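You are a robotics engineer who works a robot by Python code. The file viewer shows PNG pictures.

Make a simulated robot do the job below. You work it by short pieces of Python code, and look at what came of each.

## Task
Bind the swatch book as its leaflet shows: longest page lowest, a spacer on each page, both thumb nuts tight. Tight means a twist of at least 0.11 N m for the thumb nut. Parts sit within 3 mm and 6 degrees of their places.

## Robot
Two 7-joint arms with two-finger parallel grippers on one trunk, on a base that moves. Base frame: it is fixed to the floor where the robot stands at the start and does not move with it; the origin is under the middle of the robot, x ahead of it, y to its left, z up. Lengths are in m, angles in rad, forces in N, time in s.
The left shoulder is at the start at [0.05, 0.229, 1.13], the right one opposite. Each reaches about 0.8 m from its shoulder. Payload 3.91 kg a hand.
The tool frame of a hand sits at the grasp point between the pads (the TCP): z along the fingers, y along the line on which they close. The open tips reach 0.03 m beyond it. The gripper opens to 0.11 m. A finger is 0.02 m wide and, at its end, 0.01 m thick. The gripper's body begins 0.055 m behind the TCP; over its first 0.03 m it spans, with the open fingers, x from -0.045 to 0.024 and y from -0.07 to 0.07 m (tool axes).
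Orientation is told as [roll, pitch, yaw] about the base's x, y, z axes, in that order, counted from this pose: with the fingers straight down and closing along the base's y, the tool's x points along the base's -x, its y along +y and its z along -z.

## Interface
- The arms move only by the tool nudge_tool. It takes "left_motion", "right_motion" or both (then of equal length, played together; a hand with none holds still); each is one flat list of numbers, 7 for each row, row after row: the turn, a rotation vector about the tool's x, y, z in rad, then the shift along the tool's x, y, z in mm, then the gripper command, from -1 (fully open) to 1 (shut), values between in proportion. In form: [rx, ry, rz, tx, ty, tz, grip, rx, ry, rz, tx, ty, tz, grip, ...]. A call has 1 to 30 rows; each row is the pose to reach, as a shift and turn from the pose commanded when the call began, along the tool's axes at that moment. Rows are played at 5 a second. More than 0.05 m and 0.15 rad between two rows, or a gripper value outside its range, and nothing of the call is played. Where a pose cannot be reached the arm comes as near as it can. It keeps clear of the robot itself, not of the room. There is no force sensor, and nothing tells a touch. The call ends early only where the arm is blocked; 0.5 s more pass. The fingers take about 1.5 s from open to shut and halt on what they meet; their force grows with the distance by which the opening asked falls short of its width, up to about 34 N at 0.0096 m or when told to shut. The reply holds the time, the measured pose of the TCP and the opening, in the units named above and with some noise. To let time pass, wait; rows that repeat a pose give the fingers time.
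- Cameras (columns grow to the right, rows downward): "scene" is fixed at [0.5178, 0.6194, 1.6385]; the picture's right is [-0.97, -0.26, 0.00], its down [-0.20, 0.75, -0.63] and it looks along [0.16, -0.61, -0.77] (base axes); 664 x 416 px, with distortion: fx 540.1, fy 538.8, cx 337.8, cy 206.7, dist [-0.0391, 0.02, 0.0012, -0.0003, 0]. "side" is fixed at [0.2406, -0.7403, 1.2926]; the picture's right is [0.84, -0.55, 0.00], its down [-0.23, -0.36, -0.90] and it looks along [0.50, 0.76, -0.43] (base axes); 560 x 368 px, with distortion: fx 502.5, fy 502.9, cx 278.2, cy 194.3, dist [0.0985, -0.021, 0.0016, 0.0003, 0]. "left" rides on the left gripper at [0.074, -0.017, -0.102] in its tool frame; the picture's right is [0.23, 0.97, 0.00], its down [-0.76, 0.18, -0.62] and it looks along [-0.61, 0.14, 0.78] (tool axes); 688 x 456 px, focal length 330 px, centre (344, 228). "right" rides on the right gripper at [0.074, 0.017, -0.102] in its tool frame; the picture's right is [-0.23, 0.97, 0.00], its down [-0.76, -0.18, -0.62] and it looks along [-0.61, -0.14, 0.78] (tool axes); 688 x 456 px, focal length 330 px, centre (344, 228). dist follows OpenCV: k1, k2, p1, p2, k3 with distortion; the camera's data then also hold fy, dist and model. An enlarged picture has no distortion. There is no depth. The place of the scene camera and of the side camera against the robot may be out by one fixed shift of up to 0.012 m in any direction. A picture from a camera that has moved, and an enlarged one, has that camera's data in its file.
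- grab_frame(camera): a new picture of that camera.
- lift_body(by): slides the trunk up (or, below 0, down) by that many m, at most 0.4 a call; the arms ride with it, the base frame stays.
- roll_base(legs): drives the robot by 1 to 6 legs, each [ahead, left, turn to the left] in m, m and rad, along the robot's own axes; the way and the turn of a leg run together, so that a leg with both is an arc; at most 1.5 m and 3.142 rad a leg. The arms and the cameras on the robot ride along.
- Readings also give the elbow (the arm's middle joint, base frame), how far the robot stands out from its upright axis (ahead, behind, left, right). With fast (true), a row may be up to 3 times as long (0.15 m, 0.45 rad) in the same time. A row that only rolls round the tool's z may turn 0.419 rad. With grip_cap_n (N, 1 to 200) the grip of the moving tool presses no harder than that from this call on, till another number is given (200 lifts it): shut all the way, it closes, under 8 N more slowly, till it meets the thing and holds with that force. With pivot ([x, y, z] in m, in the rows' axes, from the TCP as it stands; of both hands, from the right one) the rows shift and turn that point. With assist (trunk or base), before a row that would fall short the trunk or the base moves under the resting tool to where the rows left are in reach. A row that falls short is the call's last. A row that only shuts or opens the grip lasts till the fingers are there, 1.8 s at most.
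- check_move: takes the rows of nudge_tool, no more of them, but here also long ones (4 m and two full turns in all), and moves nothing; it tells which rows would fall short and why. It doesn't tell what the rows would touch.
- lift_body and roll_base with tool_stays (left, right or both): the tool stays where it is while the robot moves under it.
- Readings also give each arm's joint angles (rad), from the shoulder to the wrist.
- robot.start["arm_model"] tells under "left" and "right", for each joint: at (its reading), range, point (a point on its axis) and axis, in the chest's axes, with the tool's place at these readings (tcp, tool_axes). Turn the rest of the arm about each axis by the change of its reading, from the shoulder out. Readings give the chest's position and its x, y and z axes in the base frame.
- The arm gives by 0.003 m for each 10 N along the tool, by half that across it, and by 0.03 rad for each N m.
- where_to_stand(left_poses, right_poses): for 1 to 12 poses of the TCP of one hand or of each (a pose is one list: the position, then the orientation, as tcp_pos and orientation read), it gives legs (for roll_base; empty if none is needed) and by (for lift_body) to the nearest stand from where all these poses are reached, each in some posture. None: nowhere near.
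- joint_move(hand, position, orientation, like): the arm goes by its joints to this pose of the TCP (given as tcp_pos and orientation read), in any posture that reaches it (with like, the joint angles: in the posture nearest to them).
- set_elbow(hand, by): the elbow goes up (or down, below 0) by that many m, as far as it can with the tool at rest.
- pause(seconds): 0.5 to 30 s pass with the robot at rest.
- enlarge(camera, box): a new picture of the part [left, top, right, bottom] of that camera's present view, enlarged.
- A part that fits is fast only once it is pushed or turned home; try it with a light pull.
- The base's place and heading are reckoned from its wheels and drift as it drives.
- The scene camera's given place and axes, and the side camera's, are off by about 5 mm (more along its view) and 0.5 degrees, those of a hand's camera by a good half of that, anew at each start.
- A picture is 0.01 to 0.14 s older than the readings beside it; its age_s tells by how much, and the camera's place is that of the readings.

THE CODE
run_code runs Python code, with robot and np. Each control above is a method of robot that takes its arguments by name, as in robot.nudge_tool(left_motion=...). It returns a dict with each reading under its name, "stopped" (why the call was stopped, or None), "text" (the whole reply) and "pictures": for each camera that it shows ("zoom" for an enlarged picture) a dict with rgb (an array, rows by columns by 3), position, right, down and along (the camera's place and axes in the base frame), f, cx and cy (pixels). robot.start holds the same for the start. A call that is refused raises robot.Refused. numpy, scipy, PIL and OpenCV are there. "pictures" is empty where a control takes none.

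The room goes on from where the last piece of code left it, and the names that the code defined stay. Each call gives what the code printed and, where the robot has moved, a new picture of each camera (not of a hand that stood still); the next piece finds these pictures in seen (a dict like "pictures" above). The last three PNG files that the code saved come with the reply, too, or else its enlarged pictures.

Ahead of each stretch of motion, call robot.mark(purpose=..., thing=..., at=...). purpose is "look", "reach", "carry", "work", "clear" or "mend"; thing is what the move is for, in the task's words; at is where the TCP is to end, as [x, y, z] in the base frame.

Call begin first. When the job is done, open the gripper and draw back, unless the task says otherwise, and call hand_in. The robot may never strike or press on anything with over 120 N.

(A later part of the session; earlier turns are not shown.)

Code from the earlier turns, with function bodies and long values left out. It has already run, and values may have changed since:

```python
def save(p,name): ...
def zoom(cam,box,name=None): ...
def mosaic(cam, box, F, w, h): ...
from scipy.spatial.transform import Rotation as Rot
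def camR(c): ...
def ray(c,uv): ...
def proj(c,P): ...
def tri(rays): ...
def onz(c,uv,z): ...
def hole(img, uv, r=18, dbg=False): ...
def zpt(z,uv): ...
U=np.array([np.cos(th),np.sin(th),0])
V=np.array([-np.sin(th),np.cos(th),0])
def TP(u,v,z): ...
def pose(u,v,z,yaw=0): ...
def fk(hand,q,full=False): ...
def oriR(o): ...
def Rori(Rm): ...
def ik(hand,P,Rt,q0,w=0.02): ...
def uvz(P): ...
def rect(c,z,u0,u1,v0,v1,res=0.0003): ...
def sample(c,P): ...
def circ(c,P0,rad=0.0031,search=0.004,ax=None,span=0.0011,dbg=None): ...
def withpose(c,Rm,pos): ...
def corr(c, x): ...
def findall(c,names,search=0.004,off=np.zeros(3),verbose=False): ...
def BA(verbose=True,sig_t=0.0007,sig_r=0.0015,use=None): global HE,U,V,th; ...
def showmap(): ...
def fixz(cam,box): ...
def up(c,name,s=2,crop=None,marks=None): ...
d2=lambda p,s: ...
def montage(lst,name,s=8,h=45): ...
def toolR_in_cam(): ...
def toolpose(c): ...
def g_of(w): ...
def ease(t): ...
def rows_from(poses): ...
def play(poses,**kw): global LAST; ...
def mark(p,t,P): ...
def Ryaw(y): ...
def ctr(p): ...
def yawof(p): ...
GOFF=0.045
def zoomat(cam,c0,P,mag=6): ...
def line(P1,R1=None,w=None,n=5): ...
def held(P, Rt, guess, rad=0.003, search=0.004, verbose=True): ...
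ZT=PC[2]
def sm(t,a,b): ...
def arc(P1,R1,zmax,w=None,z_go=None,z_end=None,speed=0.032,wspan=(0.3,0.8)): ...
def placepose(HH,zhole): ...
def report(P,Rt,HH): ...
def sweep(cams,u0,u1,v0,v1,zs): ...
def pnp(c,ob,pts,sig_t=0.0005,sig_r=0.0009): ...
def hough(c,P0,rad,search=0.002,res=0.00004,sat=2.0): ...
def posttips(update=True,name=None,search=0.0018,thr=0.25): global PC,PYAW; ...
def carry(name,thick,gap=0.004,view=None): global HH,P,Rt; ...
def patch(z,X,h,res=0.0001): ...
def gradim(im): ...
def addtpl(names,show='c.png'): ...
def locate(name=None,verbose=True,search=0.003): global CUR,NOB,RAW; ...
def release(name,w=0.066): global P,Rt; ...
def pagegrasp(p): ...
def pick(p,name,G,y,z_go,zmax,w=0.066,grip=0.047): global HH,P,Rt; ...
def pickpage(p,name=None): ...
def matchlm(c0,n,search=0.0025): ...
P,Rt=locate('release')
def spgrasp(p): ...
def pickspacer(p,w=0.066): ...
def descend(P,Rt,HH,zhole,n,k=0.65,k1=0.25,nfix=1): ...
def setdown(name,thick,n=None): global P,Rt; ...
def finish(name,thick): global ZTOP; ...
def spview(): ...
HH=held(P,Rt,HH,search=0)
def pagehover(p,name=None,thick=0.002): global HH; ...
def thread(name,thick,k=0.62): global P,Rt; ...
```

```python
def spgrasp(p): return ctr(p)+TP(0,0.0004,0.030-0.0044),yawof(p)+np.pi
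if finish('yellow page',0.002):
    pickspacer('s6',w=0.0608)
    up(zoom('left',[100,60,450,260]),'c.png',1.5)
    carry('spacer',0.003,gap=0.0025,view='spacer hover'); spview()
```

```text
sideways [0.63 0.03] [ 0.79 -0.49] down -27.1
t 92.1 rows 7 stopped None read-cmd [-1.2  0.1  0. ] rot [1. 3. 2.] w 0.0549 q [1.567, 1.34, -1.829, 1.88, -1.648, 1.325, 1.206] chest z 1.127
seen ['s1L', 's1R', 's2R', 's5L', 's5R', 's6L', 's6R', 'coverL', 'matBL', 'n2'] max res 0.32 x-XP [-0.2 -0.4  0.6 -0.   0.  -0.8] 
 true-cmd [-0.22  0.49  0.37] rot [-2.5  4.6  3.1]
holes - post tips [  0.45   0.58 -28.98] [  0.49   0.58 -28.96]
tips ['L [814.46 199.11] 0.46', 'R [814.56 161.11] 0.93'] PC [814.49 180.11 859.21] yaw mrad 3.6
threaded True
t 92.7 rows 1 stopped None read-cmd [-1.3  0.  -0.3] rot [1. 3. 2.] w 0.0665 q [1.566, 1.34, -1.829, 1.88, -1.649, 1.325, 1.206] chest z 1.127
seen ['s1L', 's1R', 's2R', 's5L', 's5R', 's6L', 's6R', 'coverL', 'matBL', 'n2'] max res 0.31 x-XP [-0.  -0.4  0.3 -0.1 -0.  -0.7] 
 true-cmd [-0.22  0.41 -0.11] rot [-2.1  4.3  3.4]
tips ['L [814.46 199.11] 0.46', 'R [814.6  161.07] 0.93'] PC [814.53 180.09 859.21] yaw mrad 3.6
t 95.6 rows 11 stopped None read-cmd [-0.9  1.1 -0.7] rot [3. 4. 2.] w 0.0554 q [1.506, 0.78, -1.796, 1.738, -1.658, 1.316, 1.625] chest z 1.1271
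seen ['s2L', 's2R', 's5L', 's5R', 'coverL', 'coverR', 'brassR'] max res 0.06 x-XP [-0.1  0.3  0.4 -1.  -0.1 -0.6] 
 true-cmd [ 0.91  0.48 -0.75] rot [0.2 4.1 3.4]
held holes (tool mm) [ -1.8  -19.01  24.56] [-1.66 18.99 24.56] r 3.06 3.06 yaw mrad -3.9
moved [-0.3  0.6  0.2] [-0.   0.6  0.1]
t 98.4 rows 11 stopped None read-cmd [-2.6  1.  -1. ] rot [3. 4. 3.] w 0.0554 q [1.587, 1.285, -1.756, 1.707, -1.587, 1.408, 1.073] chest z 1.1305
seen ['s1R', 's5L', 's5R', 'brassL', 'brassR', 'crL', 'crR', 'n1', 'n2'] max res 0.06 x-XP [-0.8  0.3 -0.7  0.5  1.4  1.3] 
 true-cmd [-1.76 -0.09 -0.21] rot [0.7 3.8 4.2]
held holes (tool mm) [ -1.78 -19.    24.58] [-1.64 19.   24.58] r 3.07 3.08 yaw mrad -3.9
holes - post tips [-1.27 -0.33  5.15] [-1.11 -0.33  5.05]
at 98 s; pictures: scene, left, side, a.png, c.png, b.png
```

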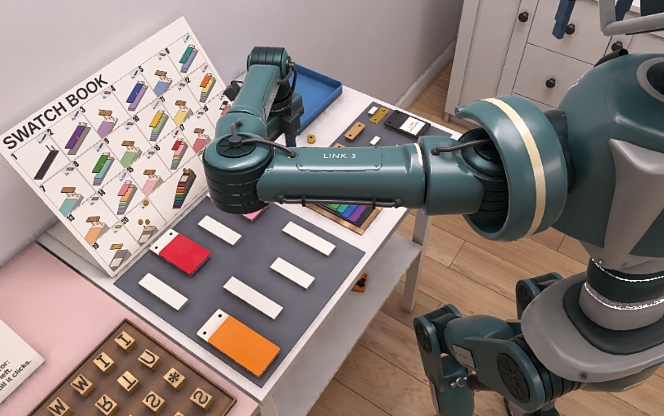

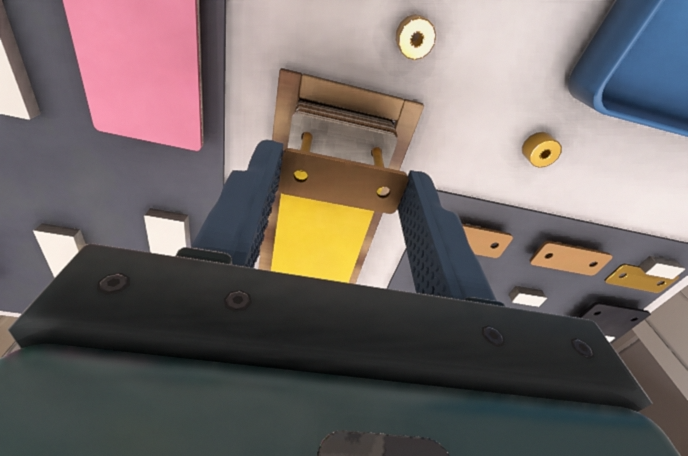

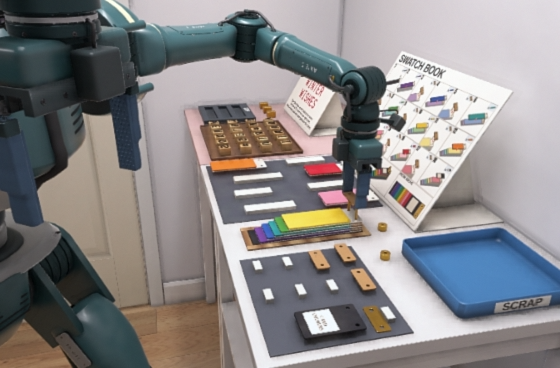

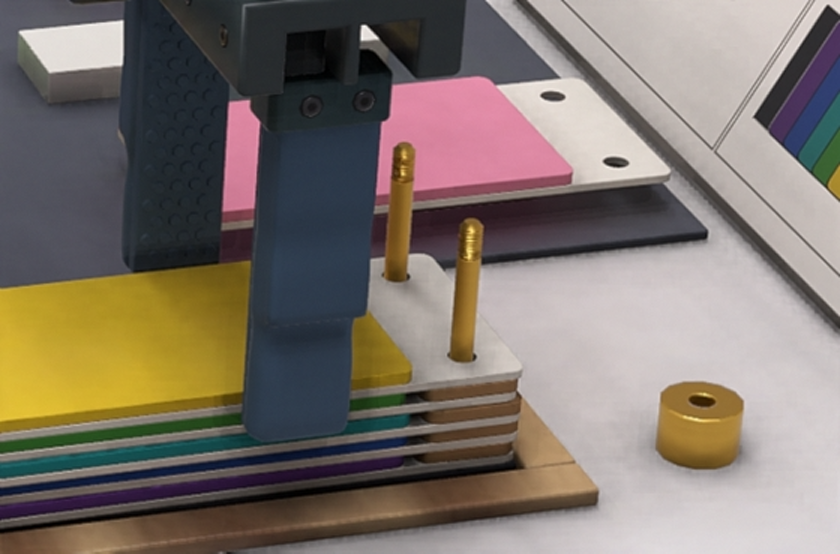

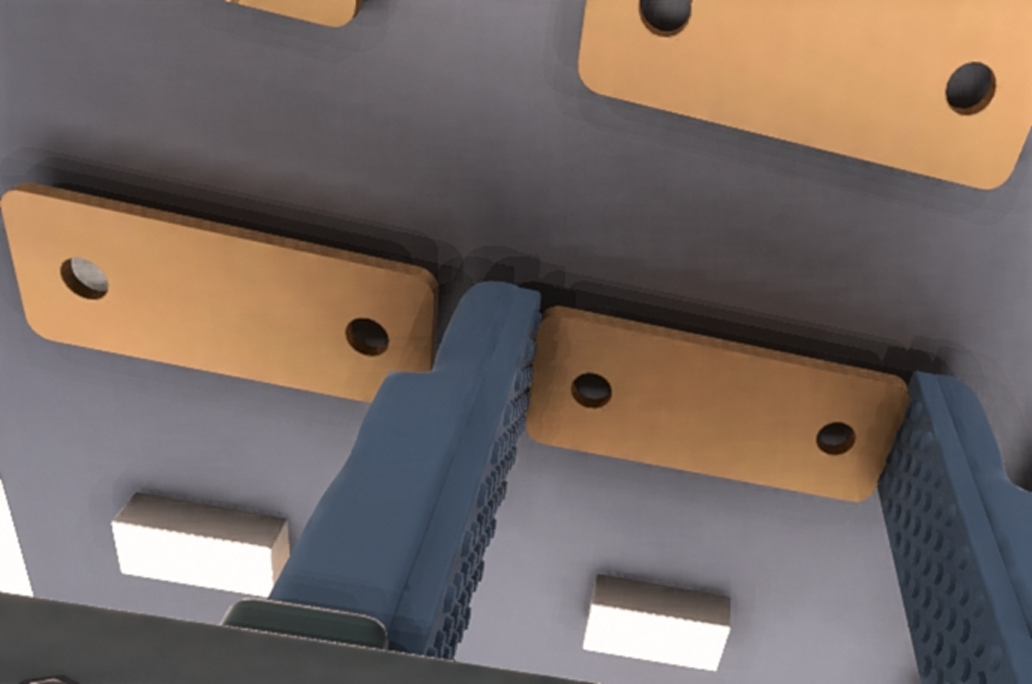

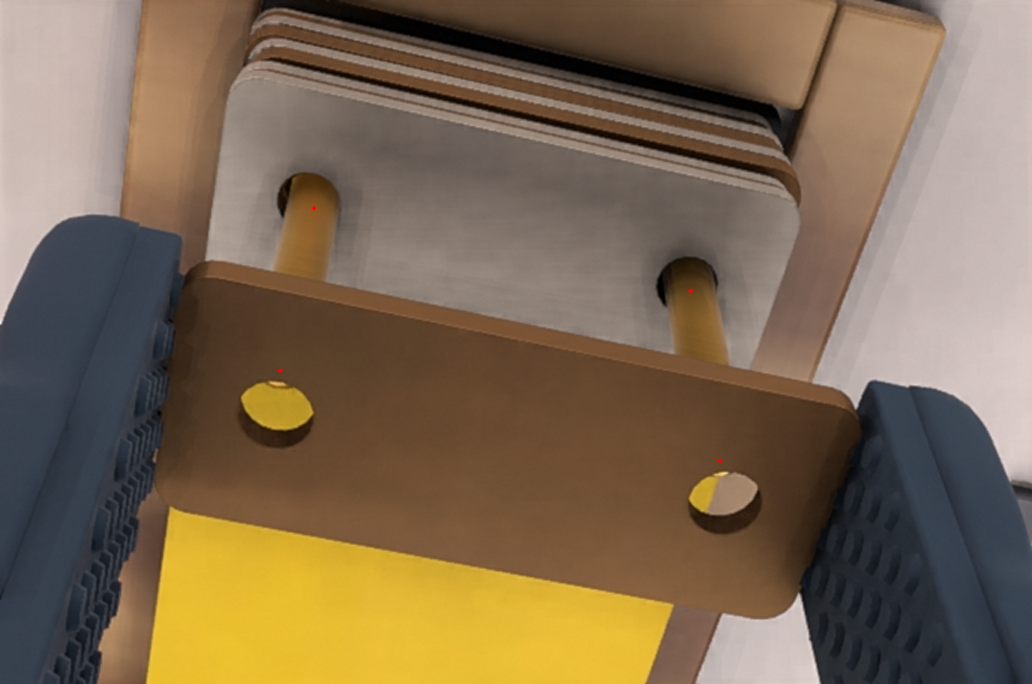

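```python
MEANE=np.array([-0.0007,0.0002,0.0002]); BIAS_P=TP(0.0005,-0.0001,-0.0002)
if finish('spacer',0.003):
    pickpage('orange'); pagehover('orange')
```

```text
sideways [0.82 0.23] [0.39 0.11] down -31.4
t 100.1 rows 7 stopped None read-cmd [-3.4  1.  -0.7] rot [ 3.  3. -2.] w 0.0554 q [1.524, 1.269, -1.775, 1.682, -1.611, 1.332, 1.063] chest z 1.1305
seen ['s1R', 's5L', 's5R', 'brassL', 'crL', 'crR', 'n1', 'n2'] max res 0.1 x-XP [-0.3  0.5  1.8  0.4  0.4  0.2] 
 true-cmd [-1.62  0.19  0.53] rot [-0.1  4.3 -2.4]
holes - post tips [ -0.57   0.06 -25.49] [ -0.76   0.06 -25.57]
tips ['L [814.38 198.73] 0.58', 'R [814.48 160.77] 0.85'] PC [814.53 180.09 859.21] yaw mrad 3.6
threaded True
t 101.7 rows 1 stopped None read-cmd [-3.4  0.7 -0.5] rot [ 3.  3. -2.] w 0.0667 q [1.524, 1.267, -1.775, 1.682, -1.611, 1.332, 1.063] chest z 1.1305
seen ['s1R', 's5L', 's5R', 'brassL', 'crL', 'crR', 'n1', 'n2'] max res 0.11 x-XP [-0.5 -0.   0.8  0.2  0.3  0.2] 
 true-cmd [-1.62  0.13  0.64] rot [ 0.3  4.6 -2.4]
tips ['L [814.42 199.01] 0.59', 'R [814.6  161.09] 0.88'] PC [814.51 180.05 859.21] yaw mrad 4.1
t 106.4 rows 19 stopped None read-cmd [-0.1  1.4  1.4] rot [-0.  2.  2.] w 0.055 q [1.679, 2.363, -1.909, 1.918, -1.735, 1.354, 0.237] chest z 1.1291
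seen [] max res None x-XP [0. 0. 0. 0. 0. 0.] 
 true-cmd [0.88 2.14 1.61] rot [-3.2  1.6  4.3]
held holes (tool mm) [ 44.71 -19.17  27.54] [44.83 18.83 27.54] r 3.05 3.07 yaw mrad -3.0
moved [1.1 2.3 0.4] [1.4 2.3 0.5]
t 109.9 rows 16 stopped None read-cmd [-3.   1.3 -0.1] rot [-0.  2.  2.] w 0.055 q [1.593, 1.361, -1.754, 1.908, -1.616, 1.419, 1.201] chest z 1.13
seen ['s1L', 's1R', 's2R', 's5L', 's5R', 'coverL', 'coverR', 'brassL', 'matBL', 'n2'] max res 0.06 x-XP [-0.5 -0.2  0.1 -0.3  0.6 -0.9] 
 true-cmd [-1.08  0.43  1.92] rot [-2.9  3.7  2.9]
held holes (tool mm) [ 44.72 -19.16  25.76] [44.81 18.84 25.76] r 3.06 3.09 yaw mrad -2.4
!! held holes changed by 1.78
holes - post tips [-0.77  0.43  7.75] [-0.68  0.43  7.78]
tips ['L [814.35 199.09] 0.52', 'R [814.47 161.09] 0.43'] PC [814.43 180.09 859.21] yaw mrad 4.1
holes - post tips [-0.68  0.39  7.75] [-0.6   0.39  7.79]
at 110 s; pictures: scene, left, side, a.png, b.png
```

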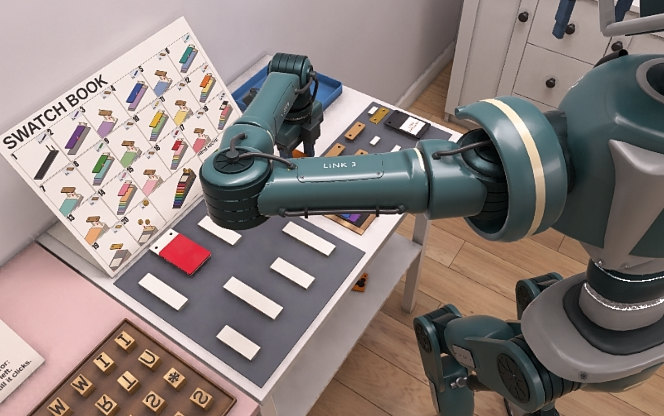

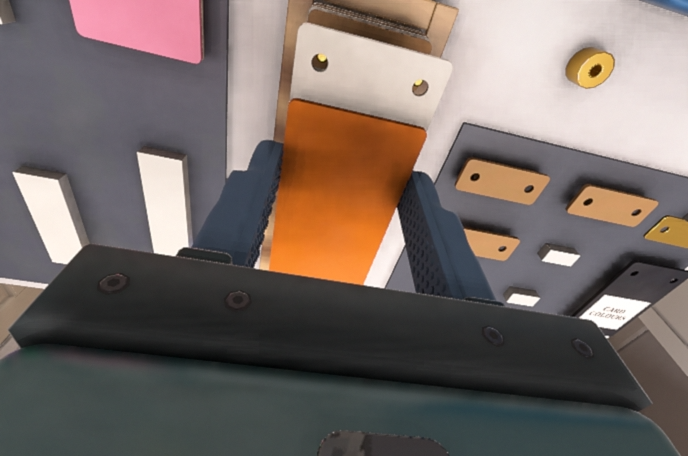

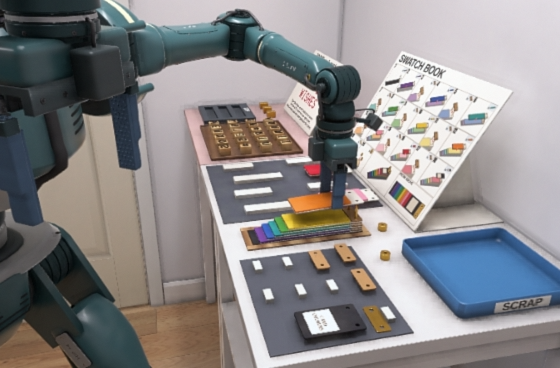

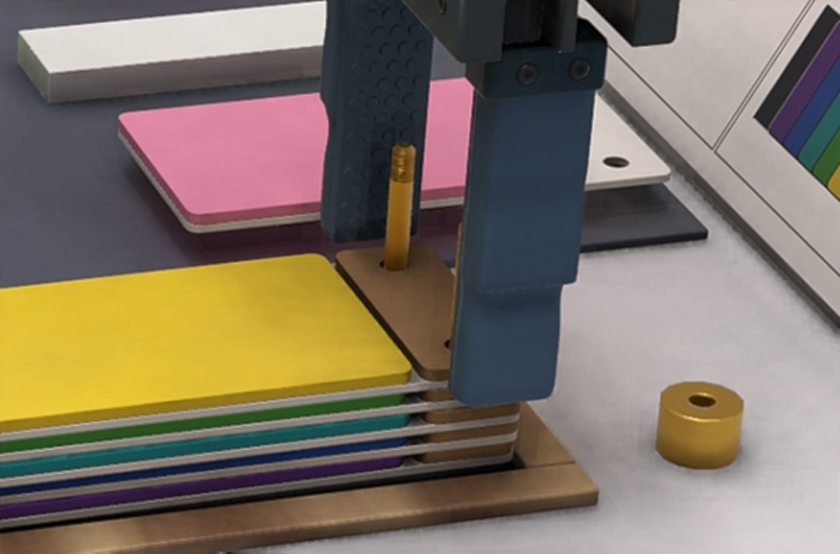

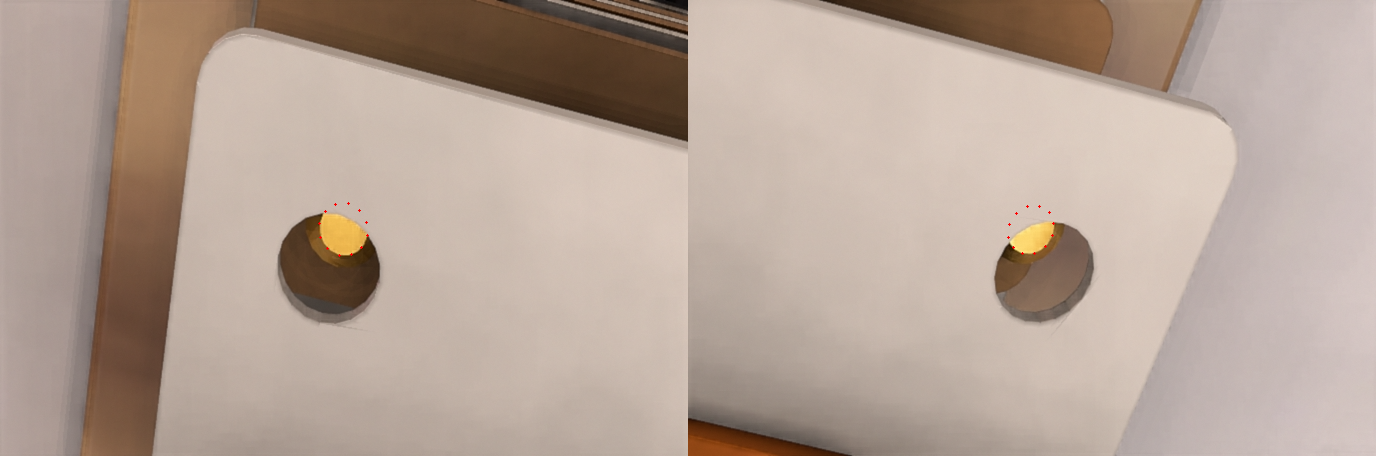

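```python
z=fixz('side',[280,172,373,233])
hz=(P+Rt@HH['R']); print(uvz(hz)*1000)
up(z,'a.png',2.5,marks=[proj(z,hz+TP(du,-0.009,dz)) for du in (0.011,-0.02,-0.06,-0.09,-0.118) for dz in (-0.002,-0.005,-0.008)])
```

```text
[813.9067 161.4752 866.9966]
at 110 s; pictures: a.png
```

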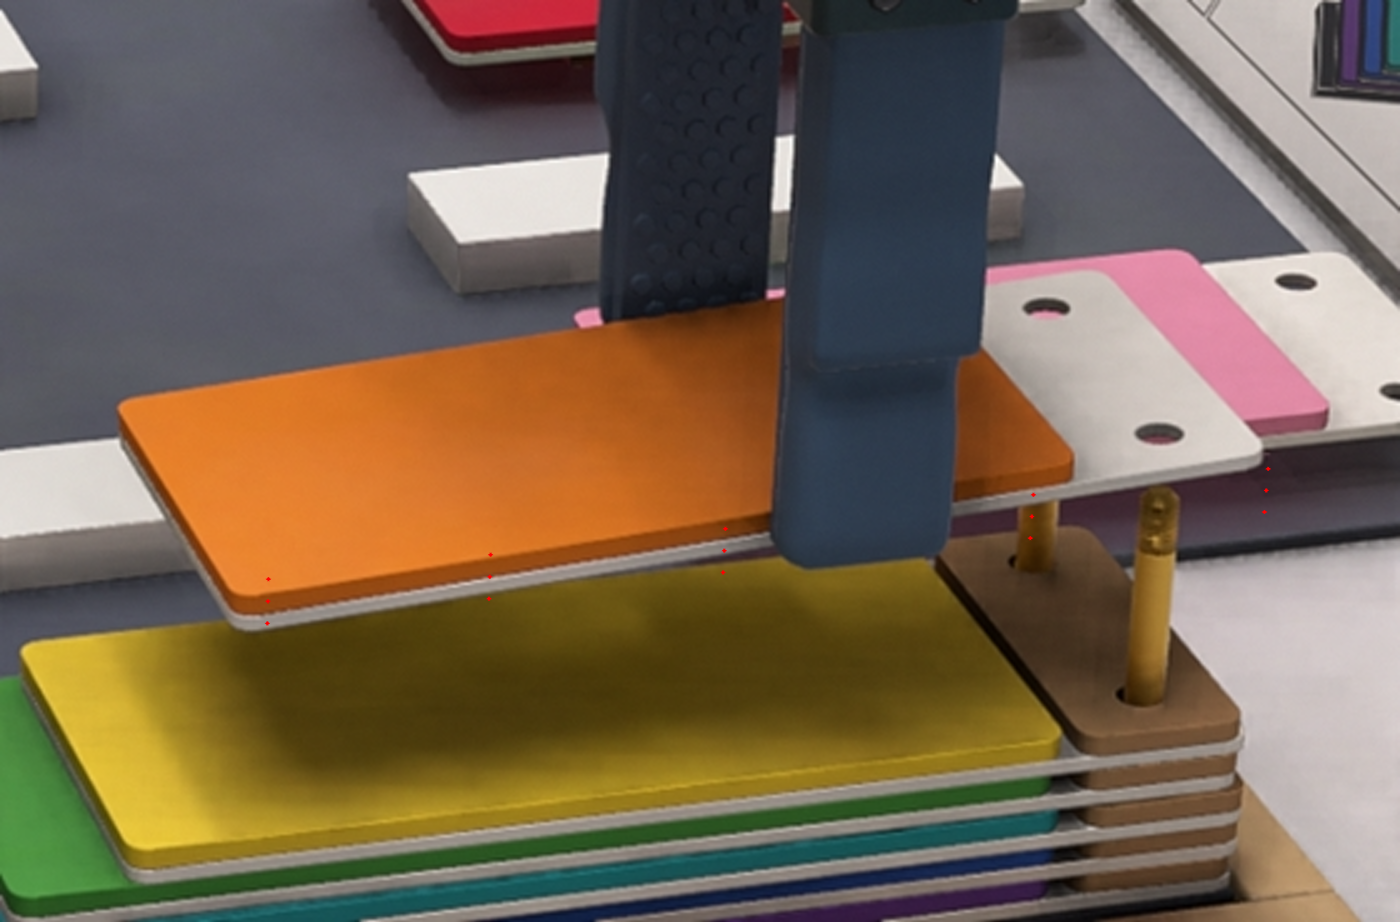

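```python
def pagegrasp(p):
    y=yawof(p); c_=ctr(p); return c_-GOFF*np.array([np.cos(y),np.sin(y),0])+[0,0,0.030-0.0046],y+np.pi
finish('orange page',0.002)
up(fixz('side',[245,185,375,270]),'c.png',2)
```

```text
sideways [ 0.51 -0.25] [ 0.36 -0.15] down -30.6
t 111.9 rows 8 stopped None read-cmd [-0.9 -0.5  1.3] rot [ 0. 10.  2.] w 0.0551 q [1.529, 1.339, -1.777, 1.876, -1.646, 1.342, 1.194] chest z 1.1299
seen ['s1L', 's1R', 's2R', 's5L', 's5R', 'coverL', 'matBL', 'n2'] max res 0.34 x-XP [ 0.8  0.2  1.3 -0.3  1.1 -0.7] 
 true-cmd [-0.12 -0.34  1.52] rot [-2.6  9.5  1.3]
holes - post tips [  0.54  -0.66 -23.55] [  0.51  -0.66 -23.53]
tips ['L [814.47 198.93] 0.67', 'R [814.59 160.93] 0.94'] PC [814.43 180.09 859.21] yaw mrad 4.1
threaded True
t 112.4 rows 1 stopped None read-cmd [-2.1 -0.5 -0.7] rot [ 5. -0. -2.] w 0.0662 q [1.527, 1.337, -1.78, 1.88, -1.656, 1.342, 1.203] chest z 1.1299
seen ['s1L', 's1R', 's2R', 's5L', 's5R', 'coverL', 'matBL', 'n2'] max res 0.38 x-XP [-1.7 -0.7  1.   0.   0.1 -0.1] 
 true-cmd [-0.56 -0.71 -0.17] rot [2.2 3.8 0.7]
tips ['L [814.27 198.97] 0.74', 'R [814.39 160.93] 0.93'] PC [814.33 179.95 859.21] yaw mrad 3.6
at 112 s; pictures: scene, left, side, b.png, a.png, c.png
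```

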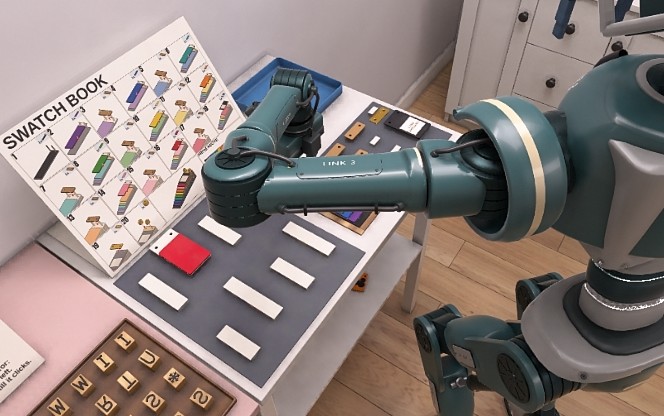

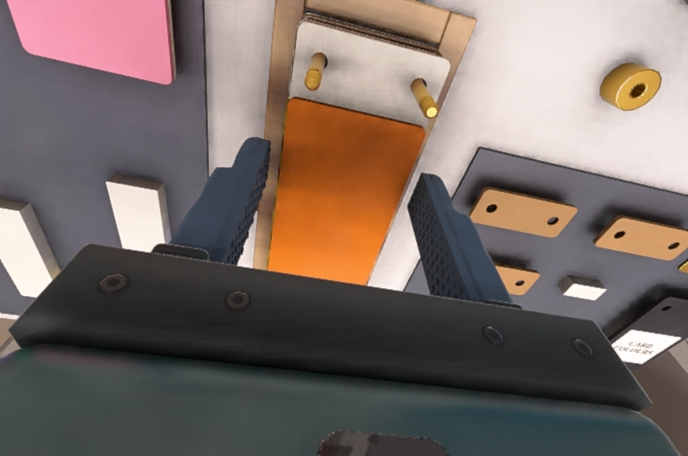

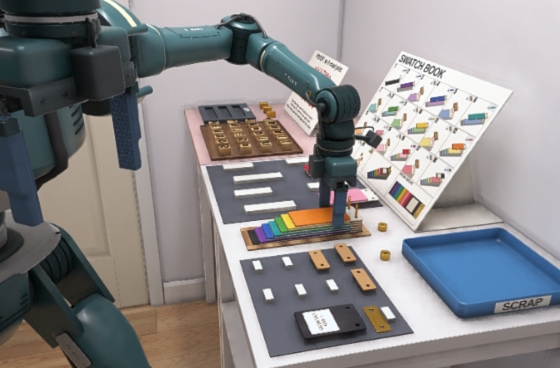

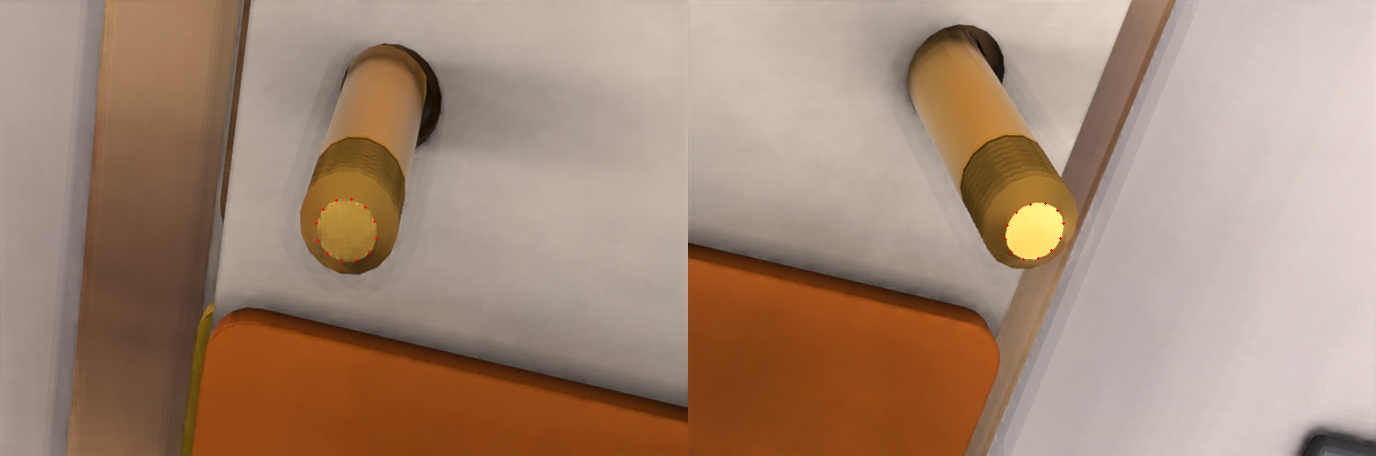

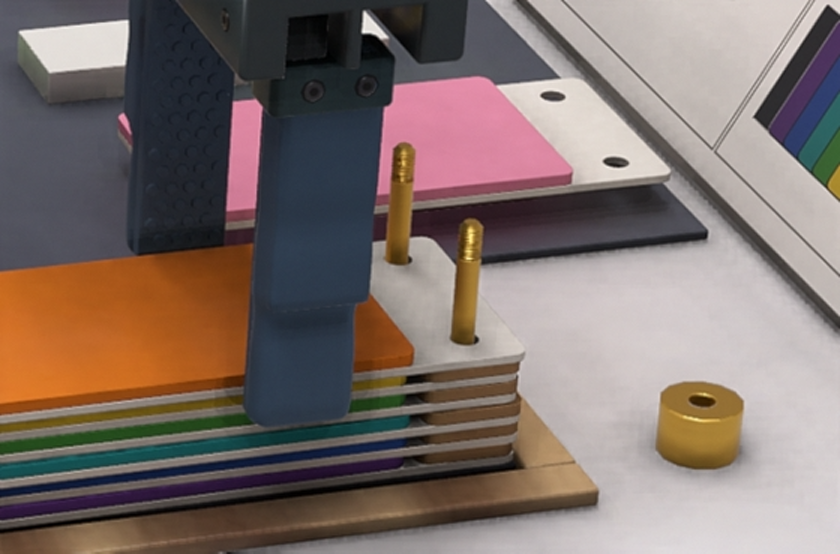

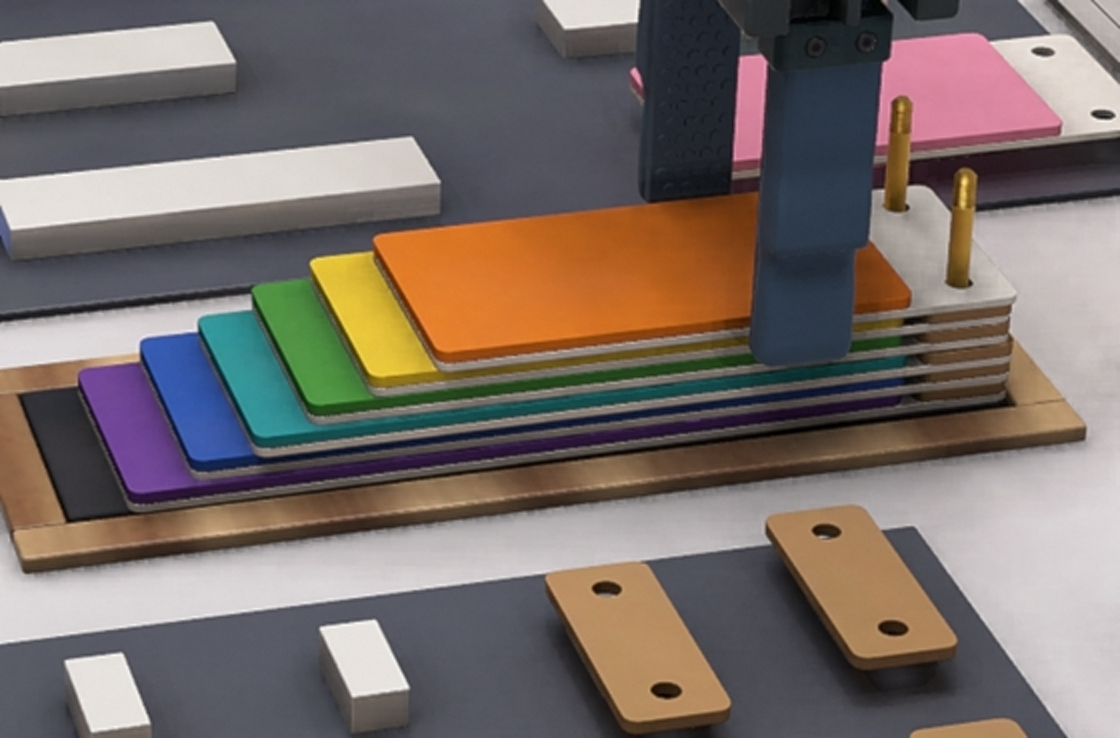

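```python
def spgrasp(p): return ctr(p)+TP(-0.0003,0.0002,0.030-0.0048),yawof(p)+np.pi
BIAS_R=Rot.from_rotvec(U*0.002+V*0.0).as_matrix()
pickspacer('s2')
zs_=fixz('scene',[265,150,385,225]); up(zs_,'a.png',2)
carry('spacer',0.003,gap=0.0025,view='spacer hover'); spview()
```

```text
t 114.9 rows 9 stopped None read-cmd [-2.1  2.1 -1.8] rot [-4. -1. -0.] w 0.0552 q [1.527, 1.014, -1.838, 1.93, -1.705, 1.293, 1.587] chest z 1.1255
seen ['s1L', 's1R', 's5L', 's5R', 'coverL', 'coverR', 'brassL'] max res 0.08 x-XP [-0.6  2.1 -0.   0.7 -0.1  0. ] 
 true-cmd [-1.12  1.49 -1.55] rot [-5.2 -1.3  0.3]
held holes (tool mm) [  0.37 -19.    23.55] [ 0.49 19.   23.55] r 3.06 3.06 yaw mrad -3.1
moved [-0.3  1.4 -0.1] [-0.2  1.4 -0. ]
t 117.1 rows 9 stopped None read-cmd [-3.3  3.5 -0.7] rot [-3. -3.  0.] w 0.0555 q [1.588, 1.3, -1.756, 1.726, -1.595, 1.401, 1.077] chest z 1.13
seen ['s1R', 's5L', 's5R', 'coverL', 'coverR', 'brassL', 'brassR', 'crL', 'crR', 'n1', 'n2'] max res 0.06 x-XP [ 0.1  0.5 -0.9 -0.3 -0.3 -0.1] 
 true-cmd [-1.5   2.35  0.27] rot [-3.7 -1.3  0.9]
held holes (tool mm) [  0.4  -19.    23.49] [ 0.53 19.   23.49] r 3.08 3.08 yaw mrad -3.5
holes - post tips [-0.99  2.21  5.54] [-0.95  2.21  5.6 ]
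at 117 s; pictures: scene, left, side, a.png, b.png
```

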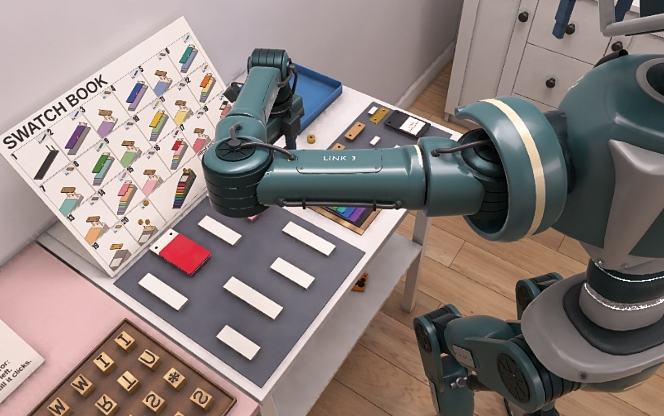

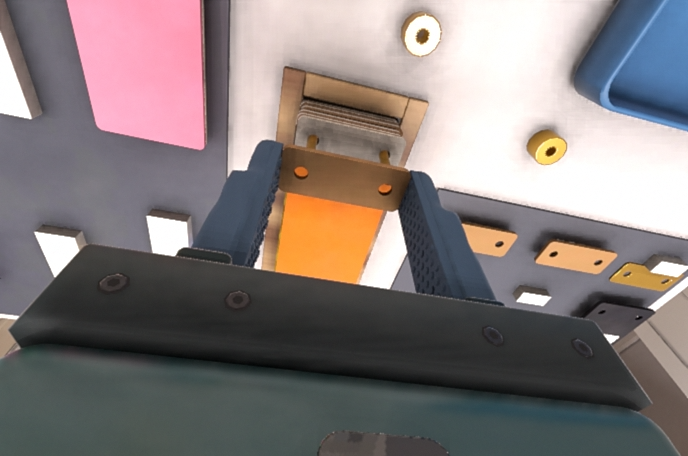

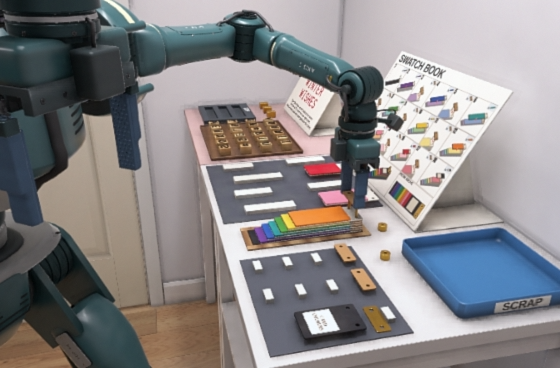

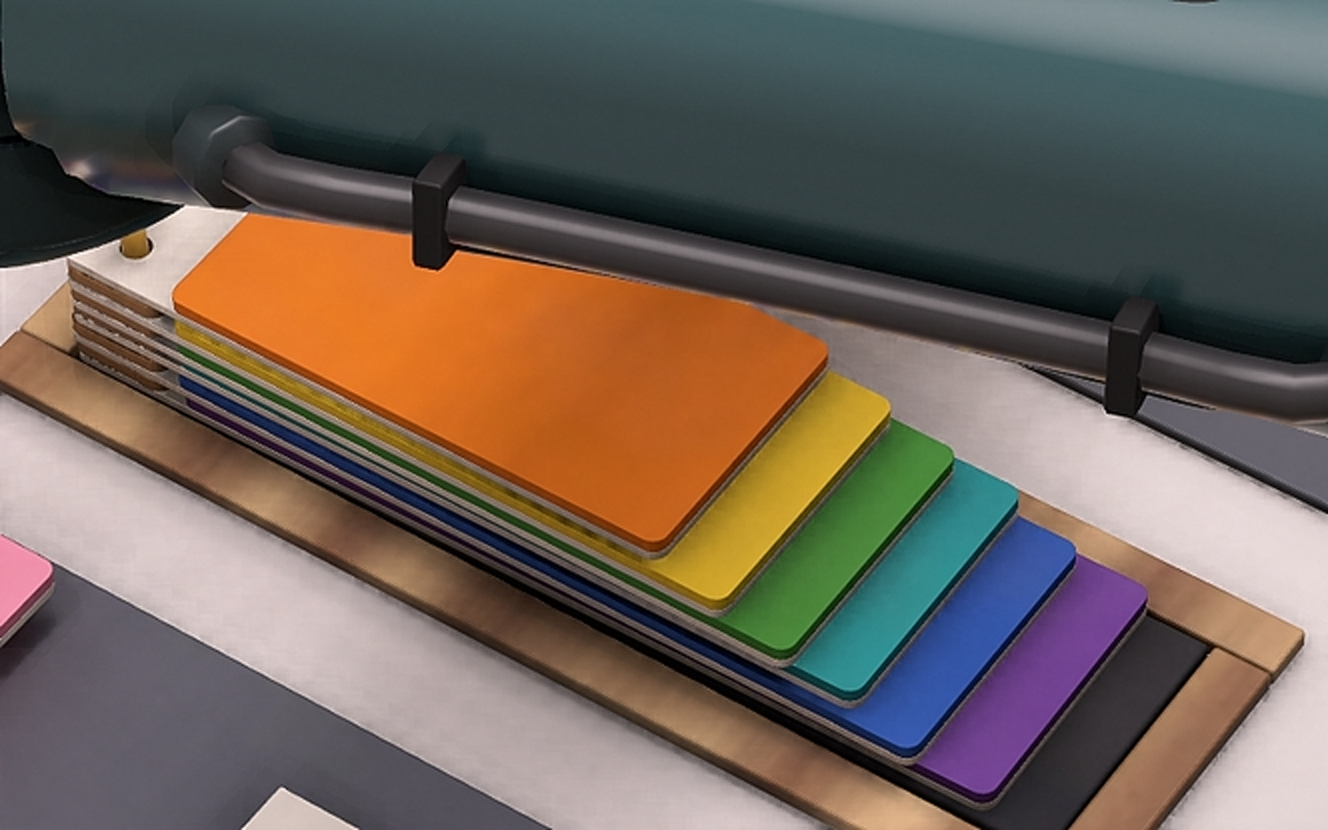

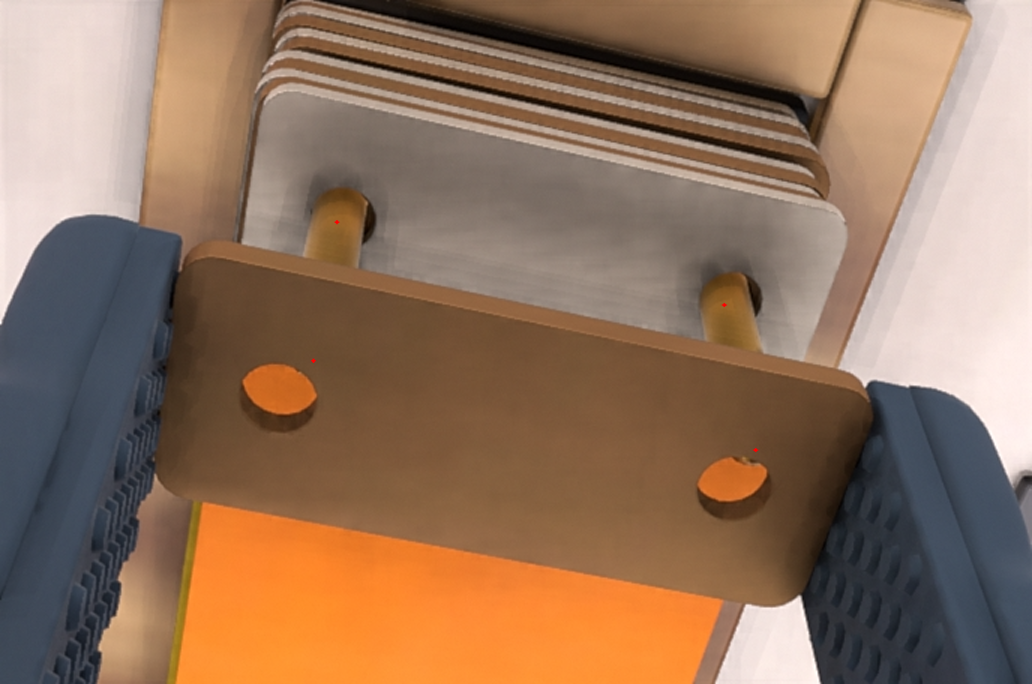

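```python
def thread(name,thick,k=0.62,depth=0.004):
    global P,Rt
    ps=descend(P,Rt,HH,ZT+thick-depth,4,k=k,k1=k)
    mark('carry',name,ps[-1][0]); play(ps)
    P,Rt=locate('thread'); report(P,Rt,HH); return posttips(name='a.png',thr=0.45)
thread('spacer',0.003,k=0.75,depth=0.003)
spview()
```

```text
sideways [ 0.77 -1.67] [ 0.77 -1.67] down -5.6
t 118.1 rows 4 stopped None read-cmd [-2.3  2.  -0.1] rot [-3. -1.  1.] w 0.0555 q [1.578, 1.286, -1.759, 1.71, -1.595, 1.389, 1.077] chest z 1.13
seen ['s1R', 's5L', 's5R', 'brassL', 'brassR', 'crL', 'crR', 'n1', 'n2'] max res 0.1 x-XP [ 0.1 -1.7 -0.2  0.4  0.8 -0.5] 
 true-cmd [-0.35  0.86  0.24] rot [-4.6 -0.2  1.7]
holes - post tips [ 0.9  -0.97 -0.06] [ 0.94 -0.97  0.04]
tips ['L [814.66 198.79] 0.95', 'R [814.76 160.87] 0.96'] PC [814.71 179.83 859.21] yaw mrad 3.1
at 119 s; pictures: scene, left, side, a.png, b.png
```

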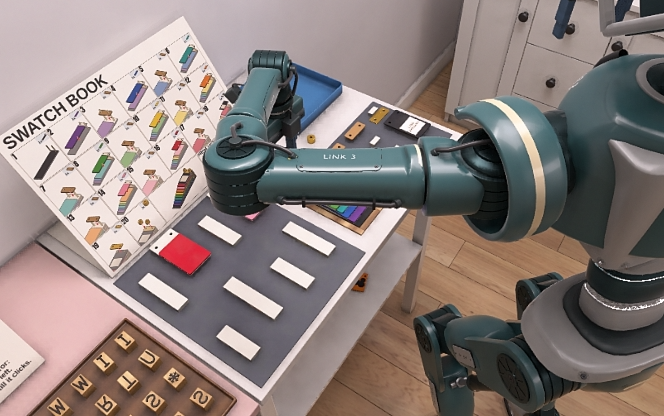

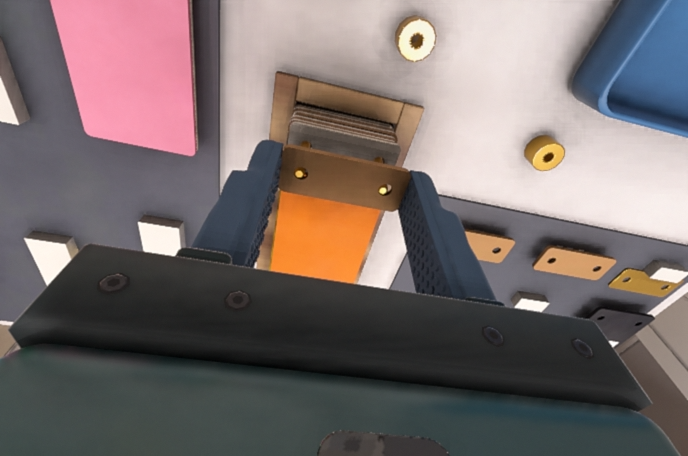

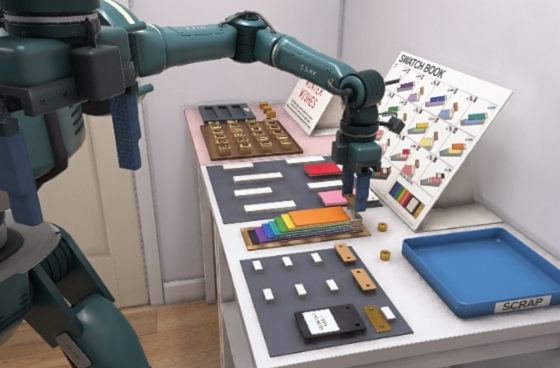

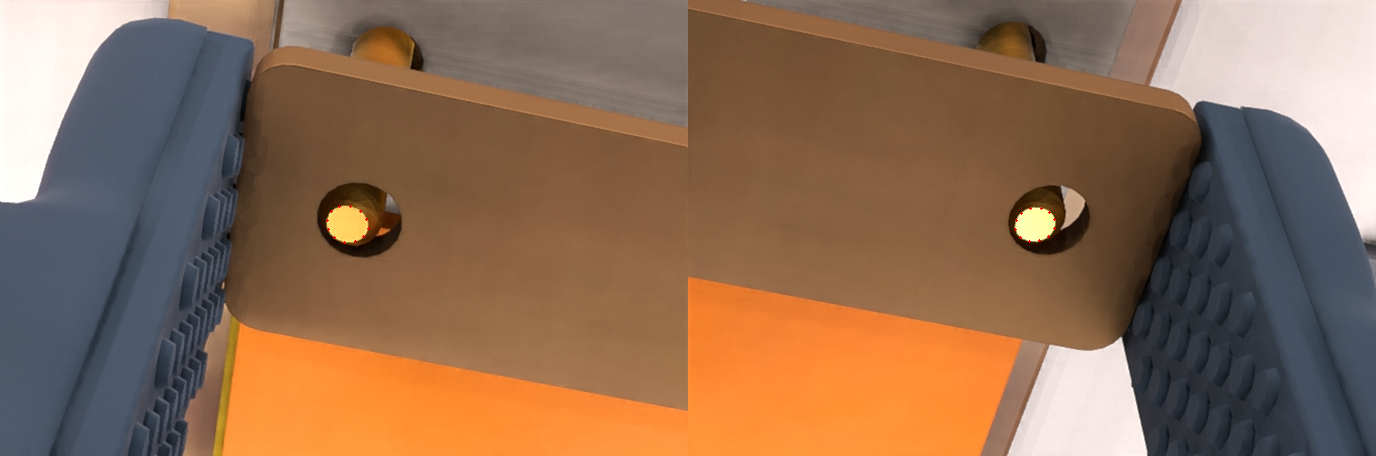

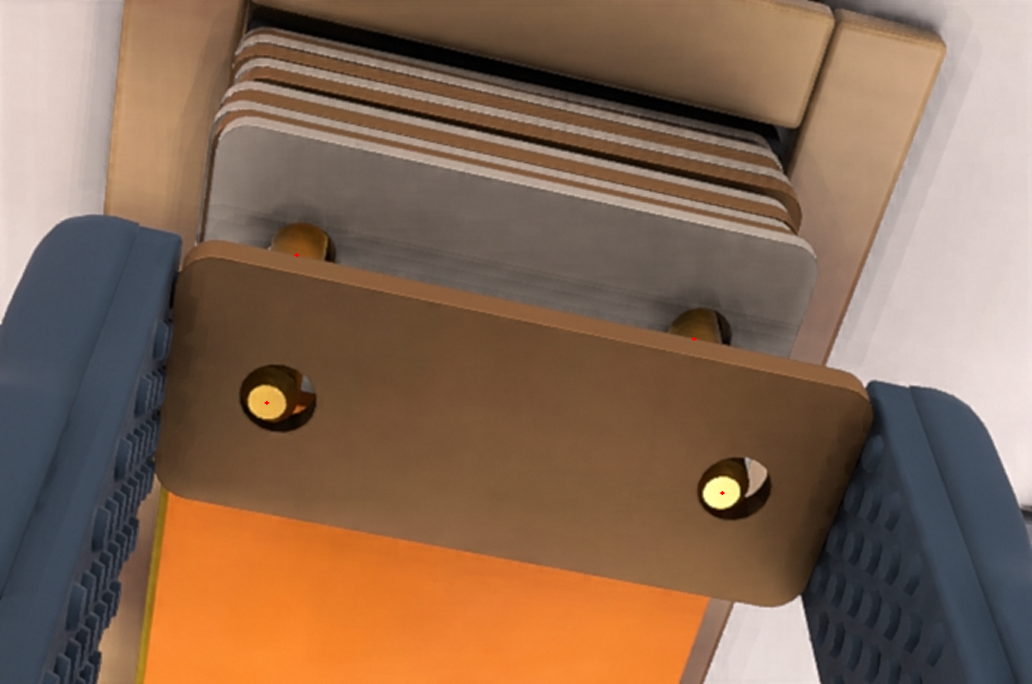

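```python
descend.__defaults__=(0.45,0.2,1)
MEANE=np.array([-0.0007,0.0003,0.0002]); BIAS_P=TP(0.0006,-0.0003,-0.0002)
if finish('spacer',0.003):
    pickpage('pink'); pagehover('pink')
```

```text
sideways [-0.35  1.16] [-0.26  1.3 ] down -19.9
t 119.9 rows 6 stopped None read-cmd [-0.8 -0.2 13. ] rot [-8. -8.  3.] w 0.0557 q [1.553, 1.285, -1.759, 1.703, -1.607, 1.361, 1.073] chest z 1.1303
seen ['s1R', 's5L', 's5R', 'brassL', 'brassR', 'crL', 'crR', 'n1', 'n2'] max res 0.08 x-XP [-0.6 -0.5  0.3 -0.3  0.1 -0.5] 
 true-cmd [ 0.07  0.54 13.13] rot [ -7.8 -11.1   3.2]
holes - post tips [ 0.88 -0.01 -7.14] [ 0.96 -0.01 -6.92]
tips ['L [814.97 198.67] 0.85', 'R [815.05 160.71] 0.95'] PC [814.71 179.83 859.21] yaw mrad 3.1
threaded True
t 120.7 rows 1 stopped None read-cmd [-2.1  1.7  1.3] rot [-1.  3.  2.] w 0.0665 q [1.536, 1.278, -1.77, 1.695, -1.609, 1.342, 1.072] chest z 1.1301
seen ['s1R', 's5L', 's5R', 'brassL', 'crL', 'crR', 'n1', 'n2'] max res 0.06 x-XP [-0.2 -0.7 -0.3 -0.9  0.6  0.1] 
 true-cmd [0.1  1.31 0.69] rot [-2.9  2.3  2.5]
tips ['L [814.93 199.03] 0.60', 'R [815.09 161.07] 0.91'] PC [815.01 180.05 859.21] yaw mrad 3.6
t 123.9 rows 10 stopped None read-cmd [-1.4 -1.3 -0.2] rot [-1.  3.  0.] w 0.0554 q [1.45, 1.424, -1.754, 1.525, -1.574, 1.271, 0.752] chest z 1.1302
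seen [] max res None x-XP [0. 0. 0. 0. 0. 0.] 
 true-cmd [ 0.24 -2.43  1.03] rot [-4.4  2.7  0.8]
held holes (tool mm) [ 45.06 -18.83  25.34] [44.71 19.17 25.34] r 2.92 3.07 yaw mrad 9.2
moved [ 0.9 -2.9  0.7] [ 0.6 -2.9  0.8]
Traceback (most recent call last):
  File "code51", line 5, in <module>
    pickpage('pink'); pagehover('pink')
    ~~~~~~~~^^^^^^^^
  File "code33", line 17, in pickpage
    G,y=pagegrasp(p); pick(p,name or p+' page',G,y,0.893,0.905)
                      ~~~~^^^^^^^^^^^^^^^^^^^^^^^^^^^^^^^^^^^^^
  File "code33", line 15, in pick
    assert 0.053<r['left_width']<0.057 and np.abs(mv).max()<2.5
           ^^^^^^^^^^^^^^^^^^^^^^^^^^^^^^^^^^^^^^^^^^^^^^^^^^^^
AssertionError
at 124 s; pictures: scene, left, side, b.png, a.png
```

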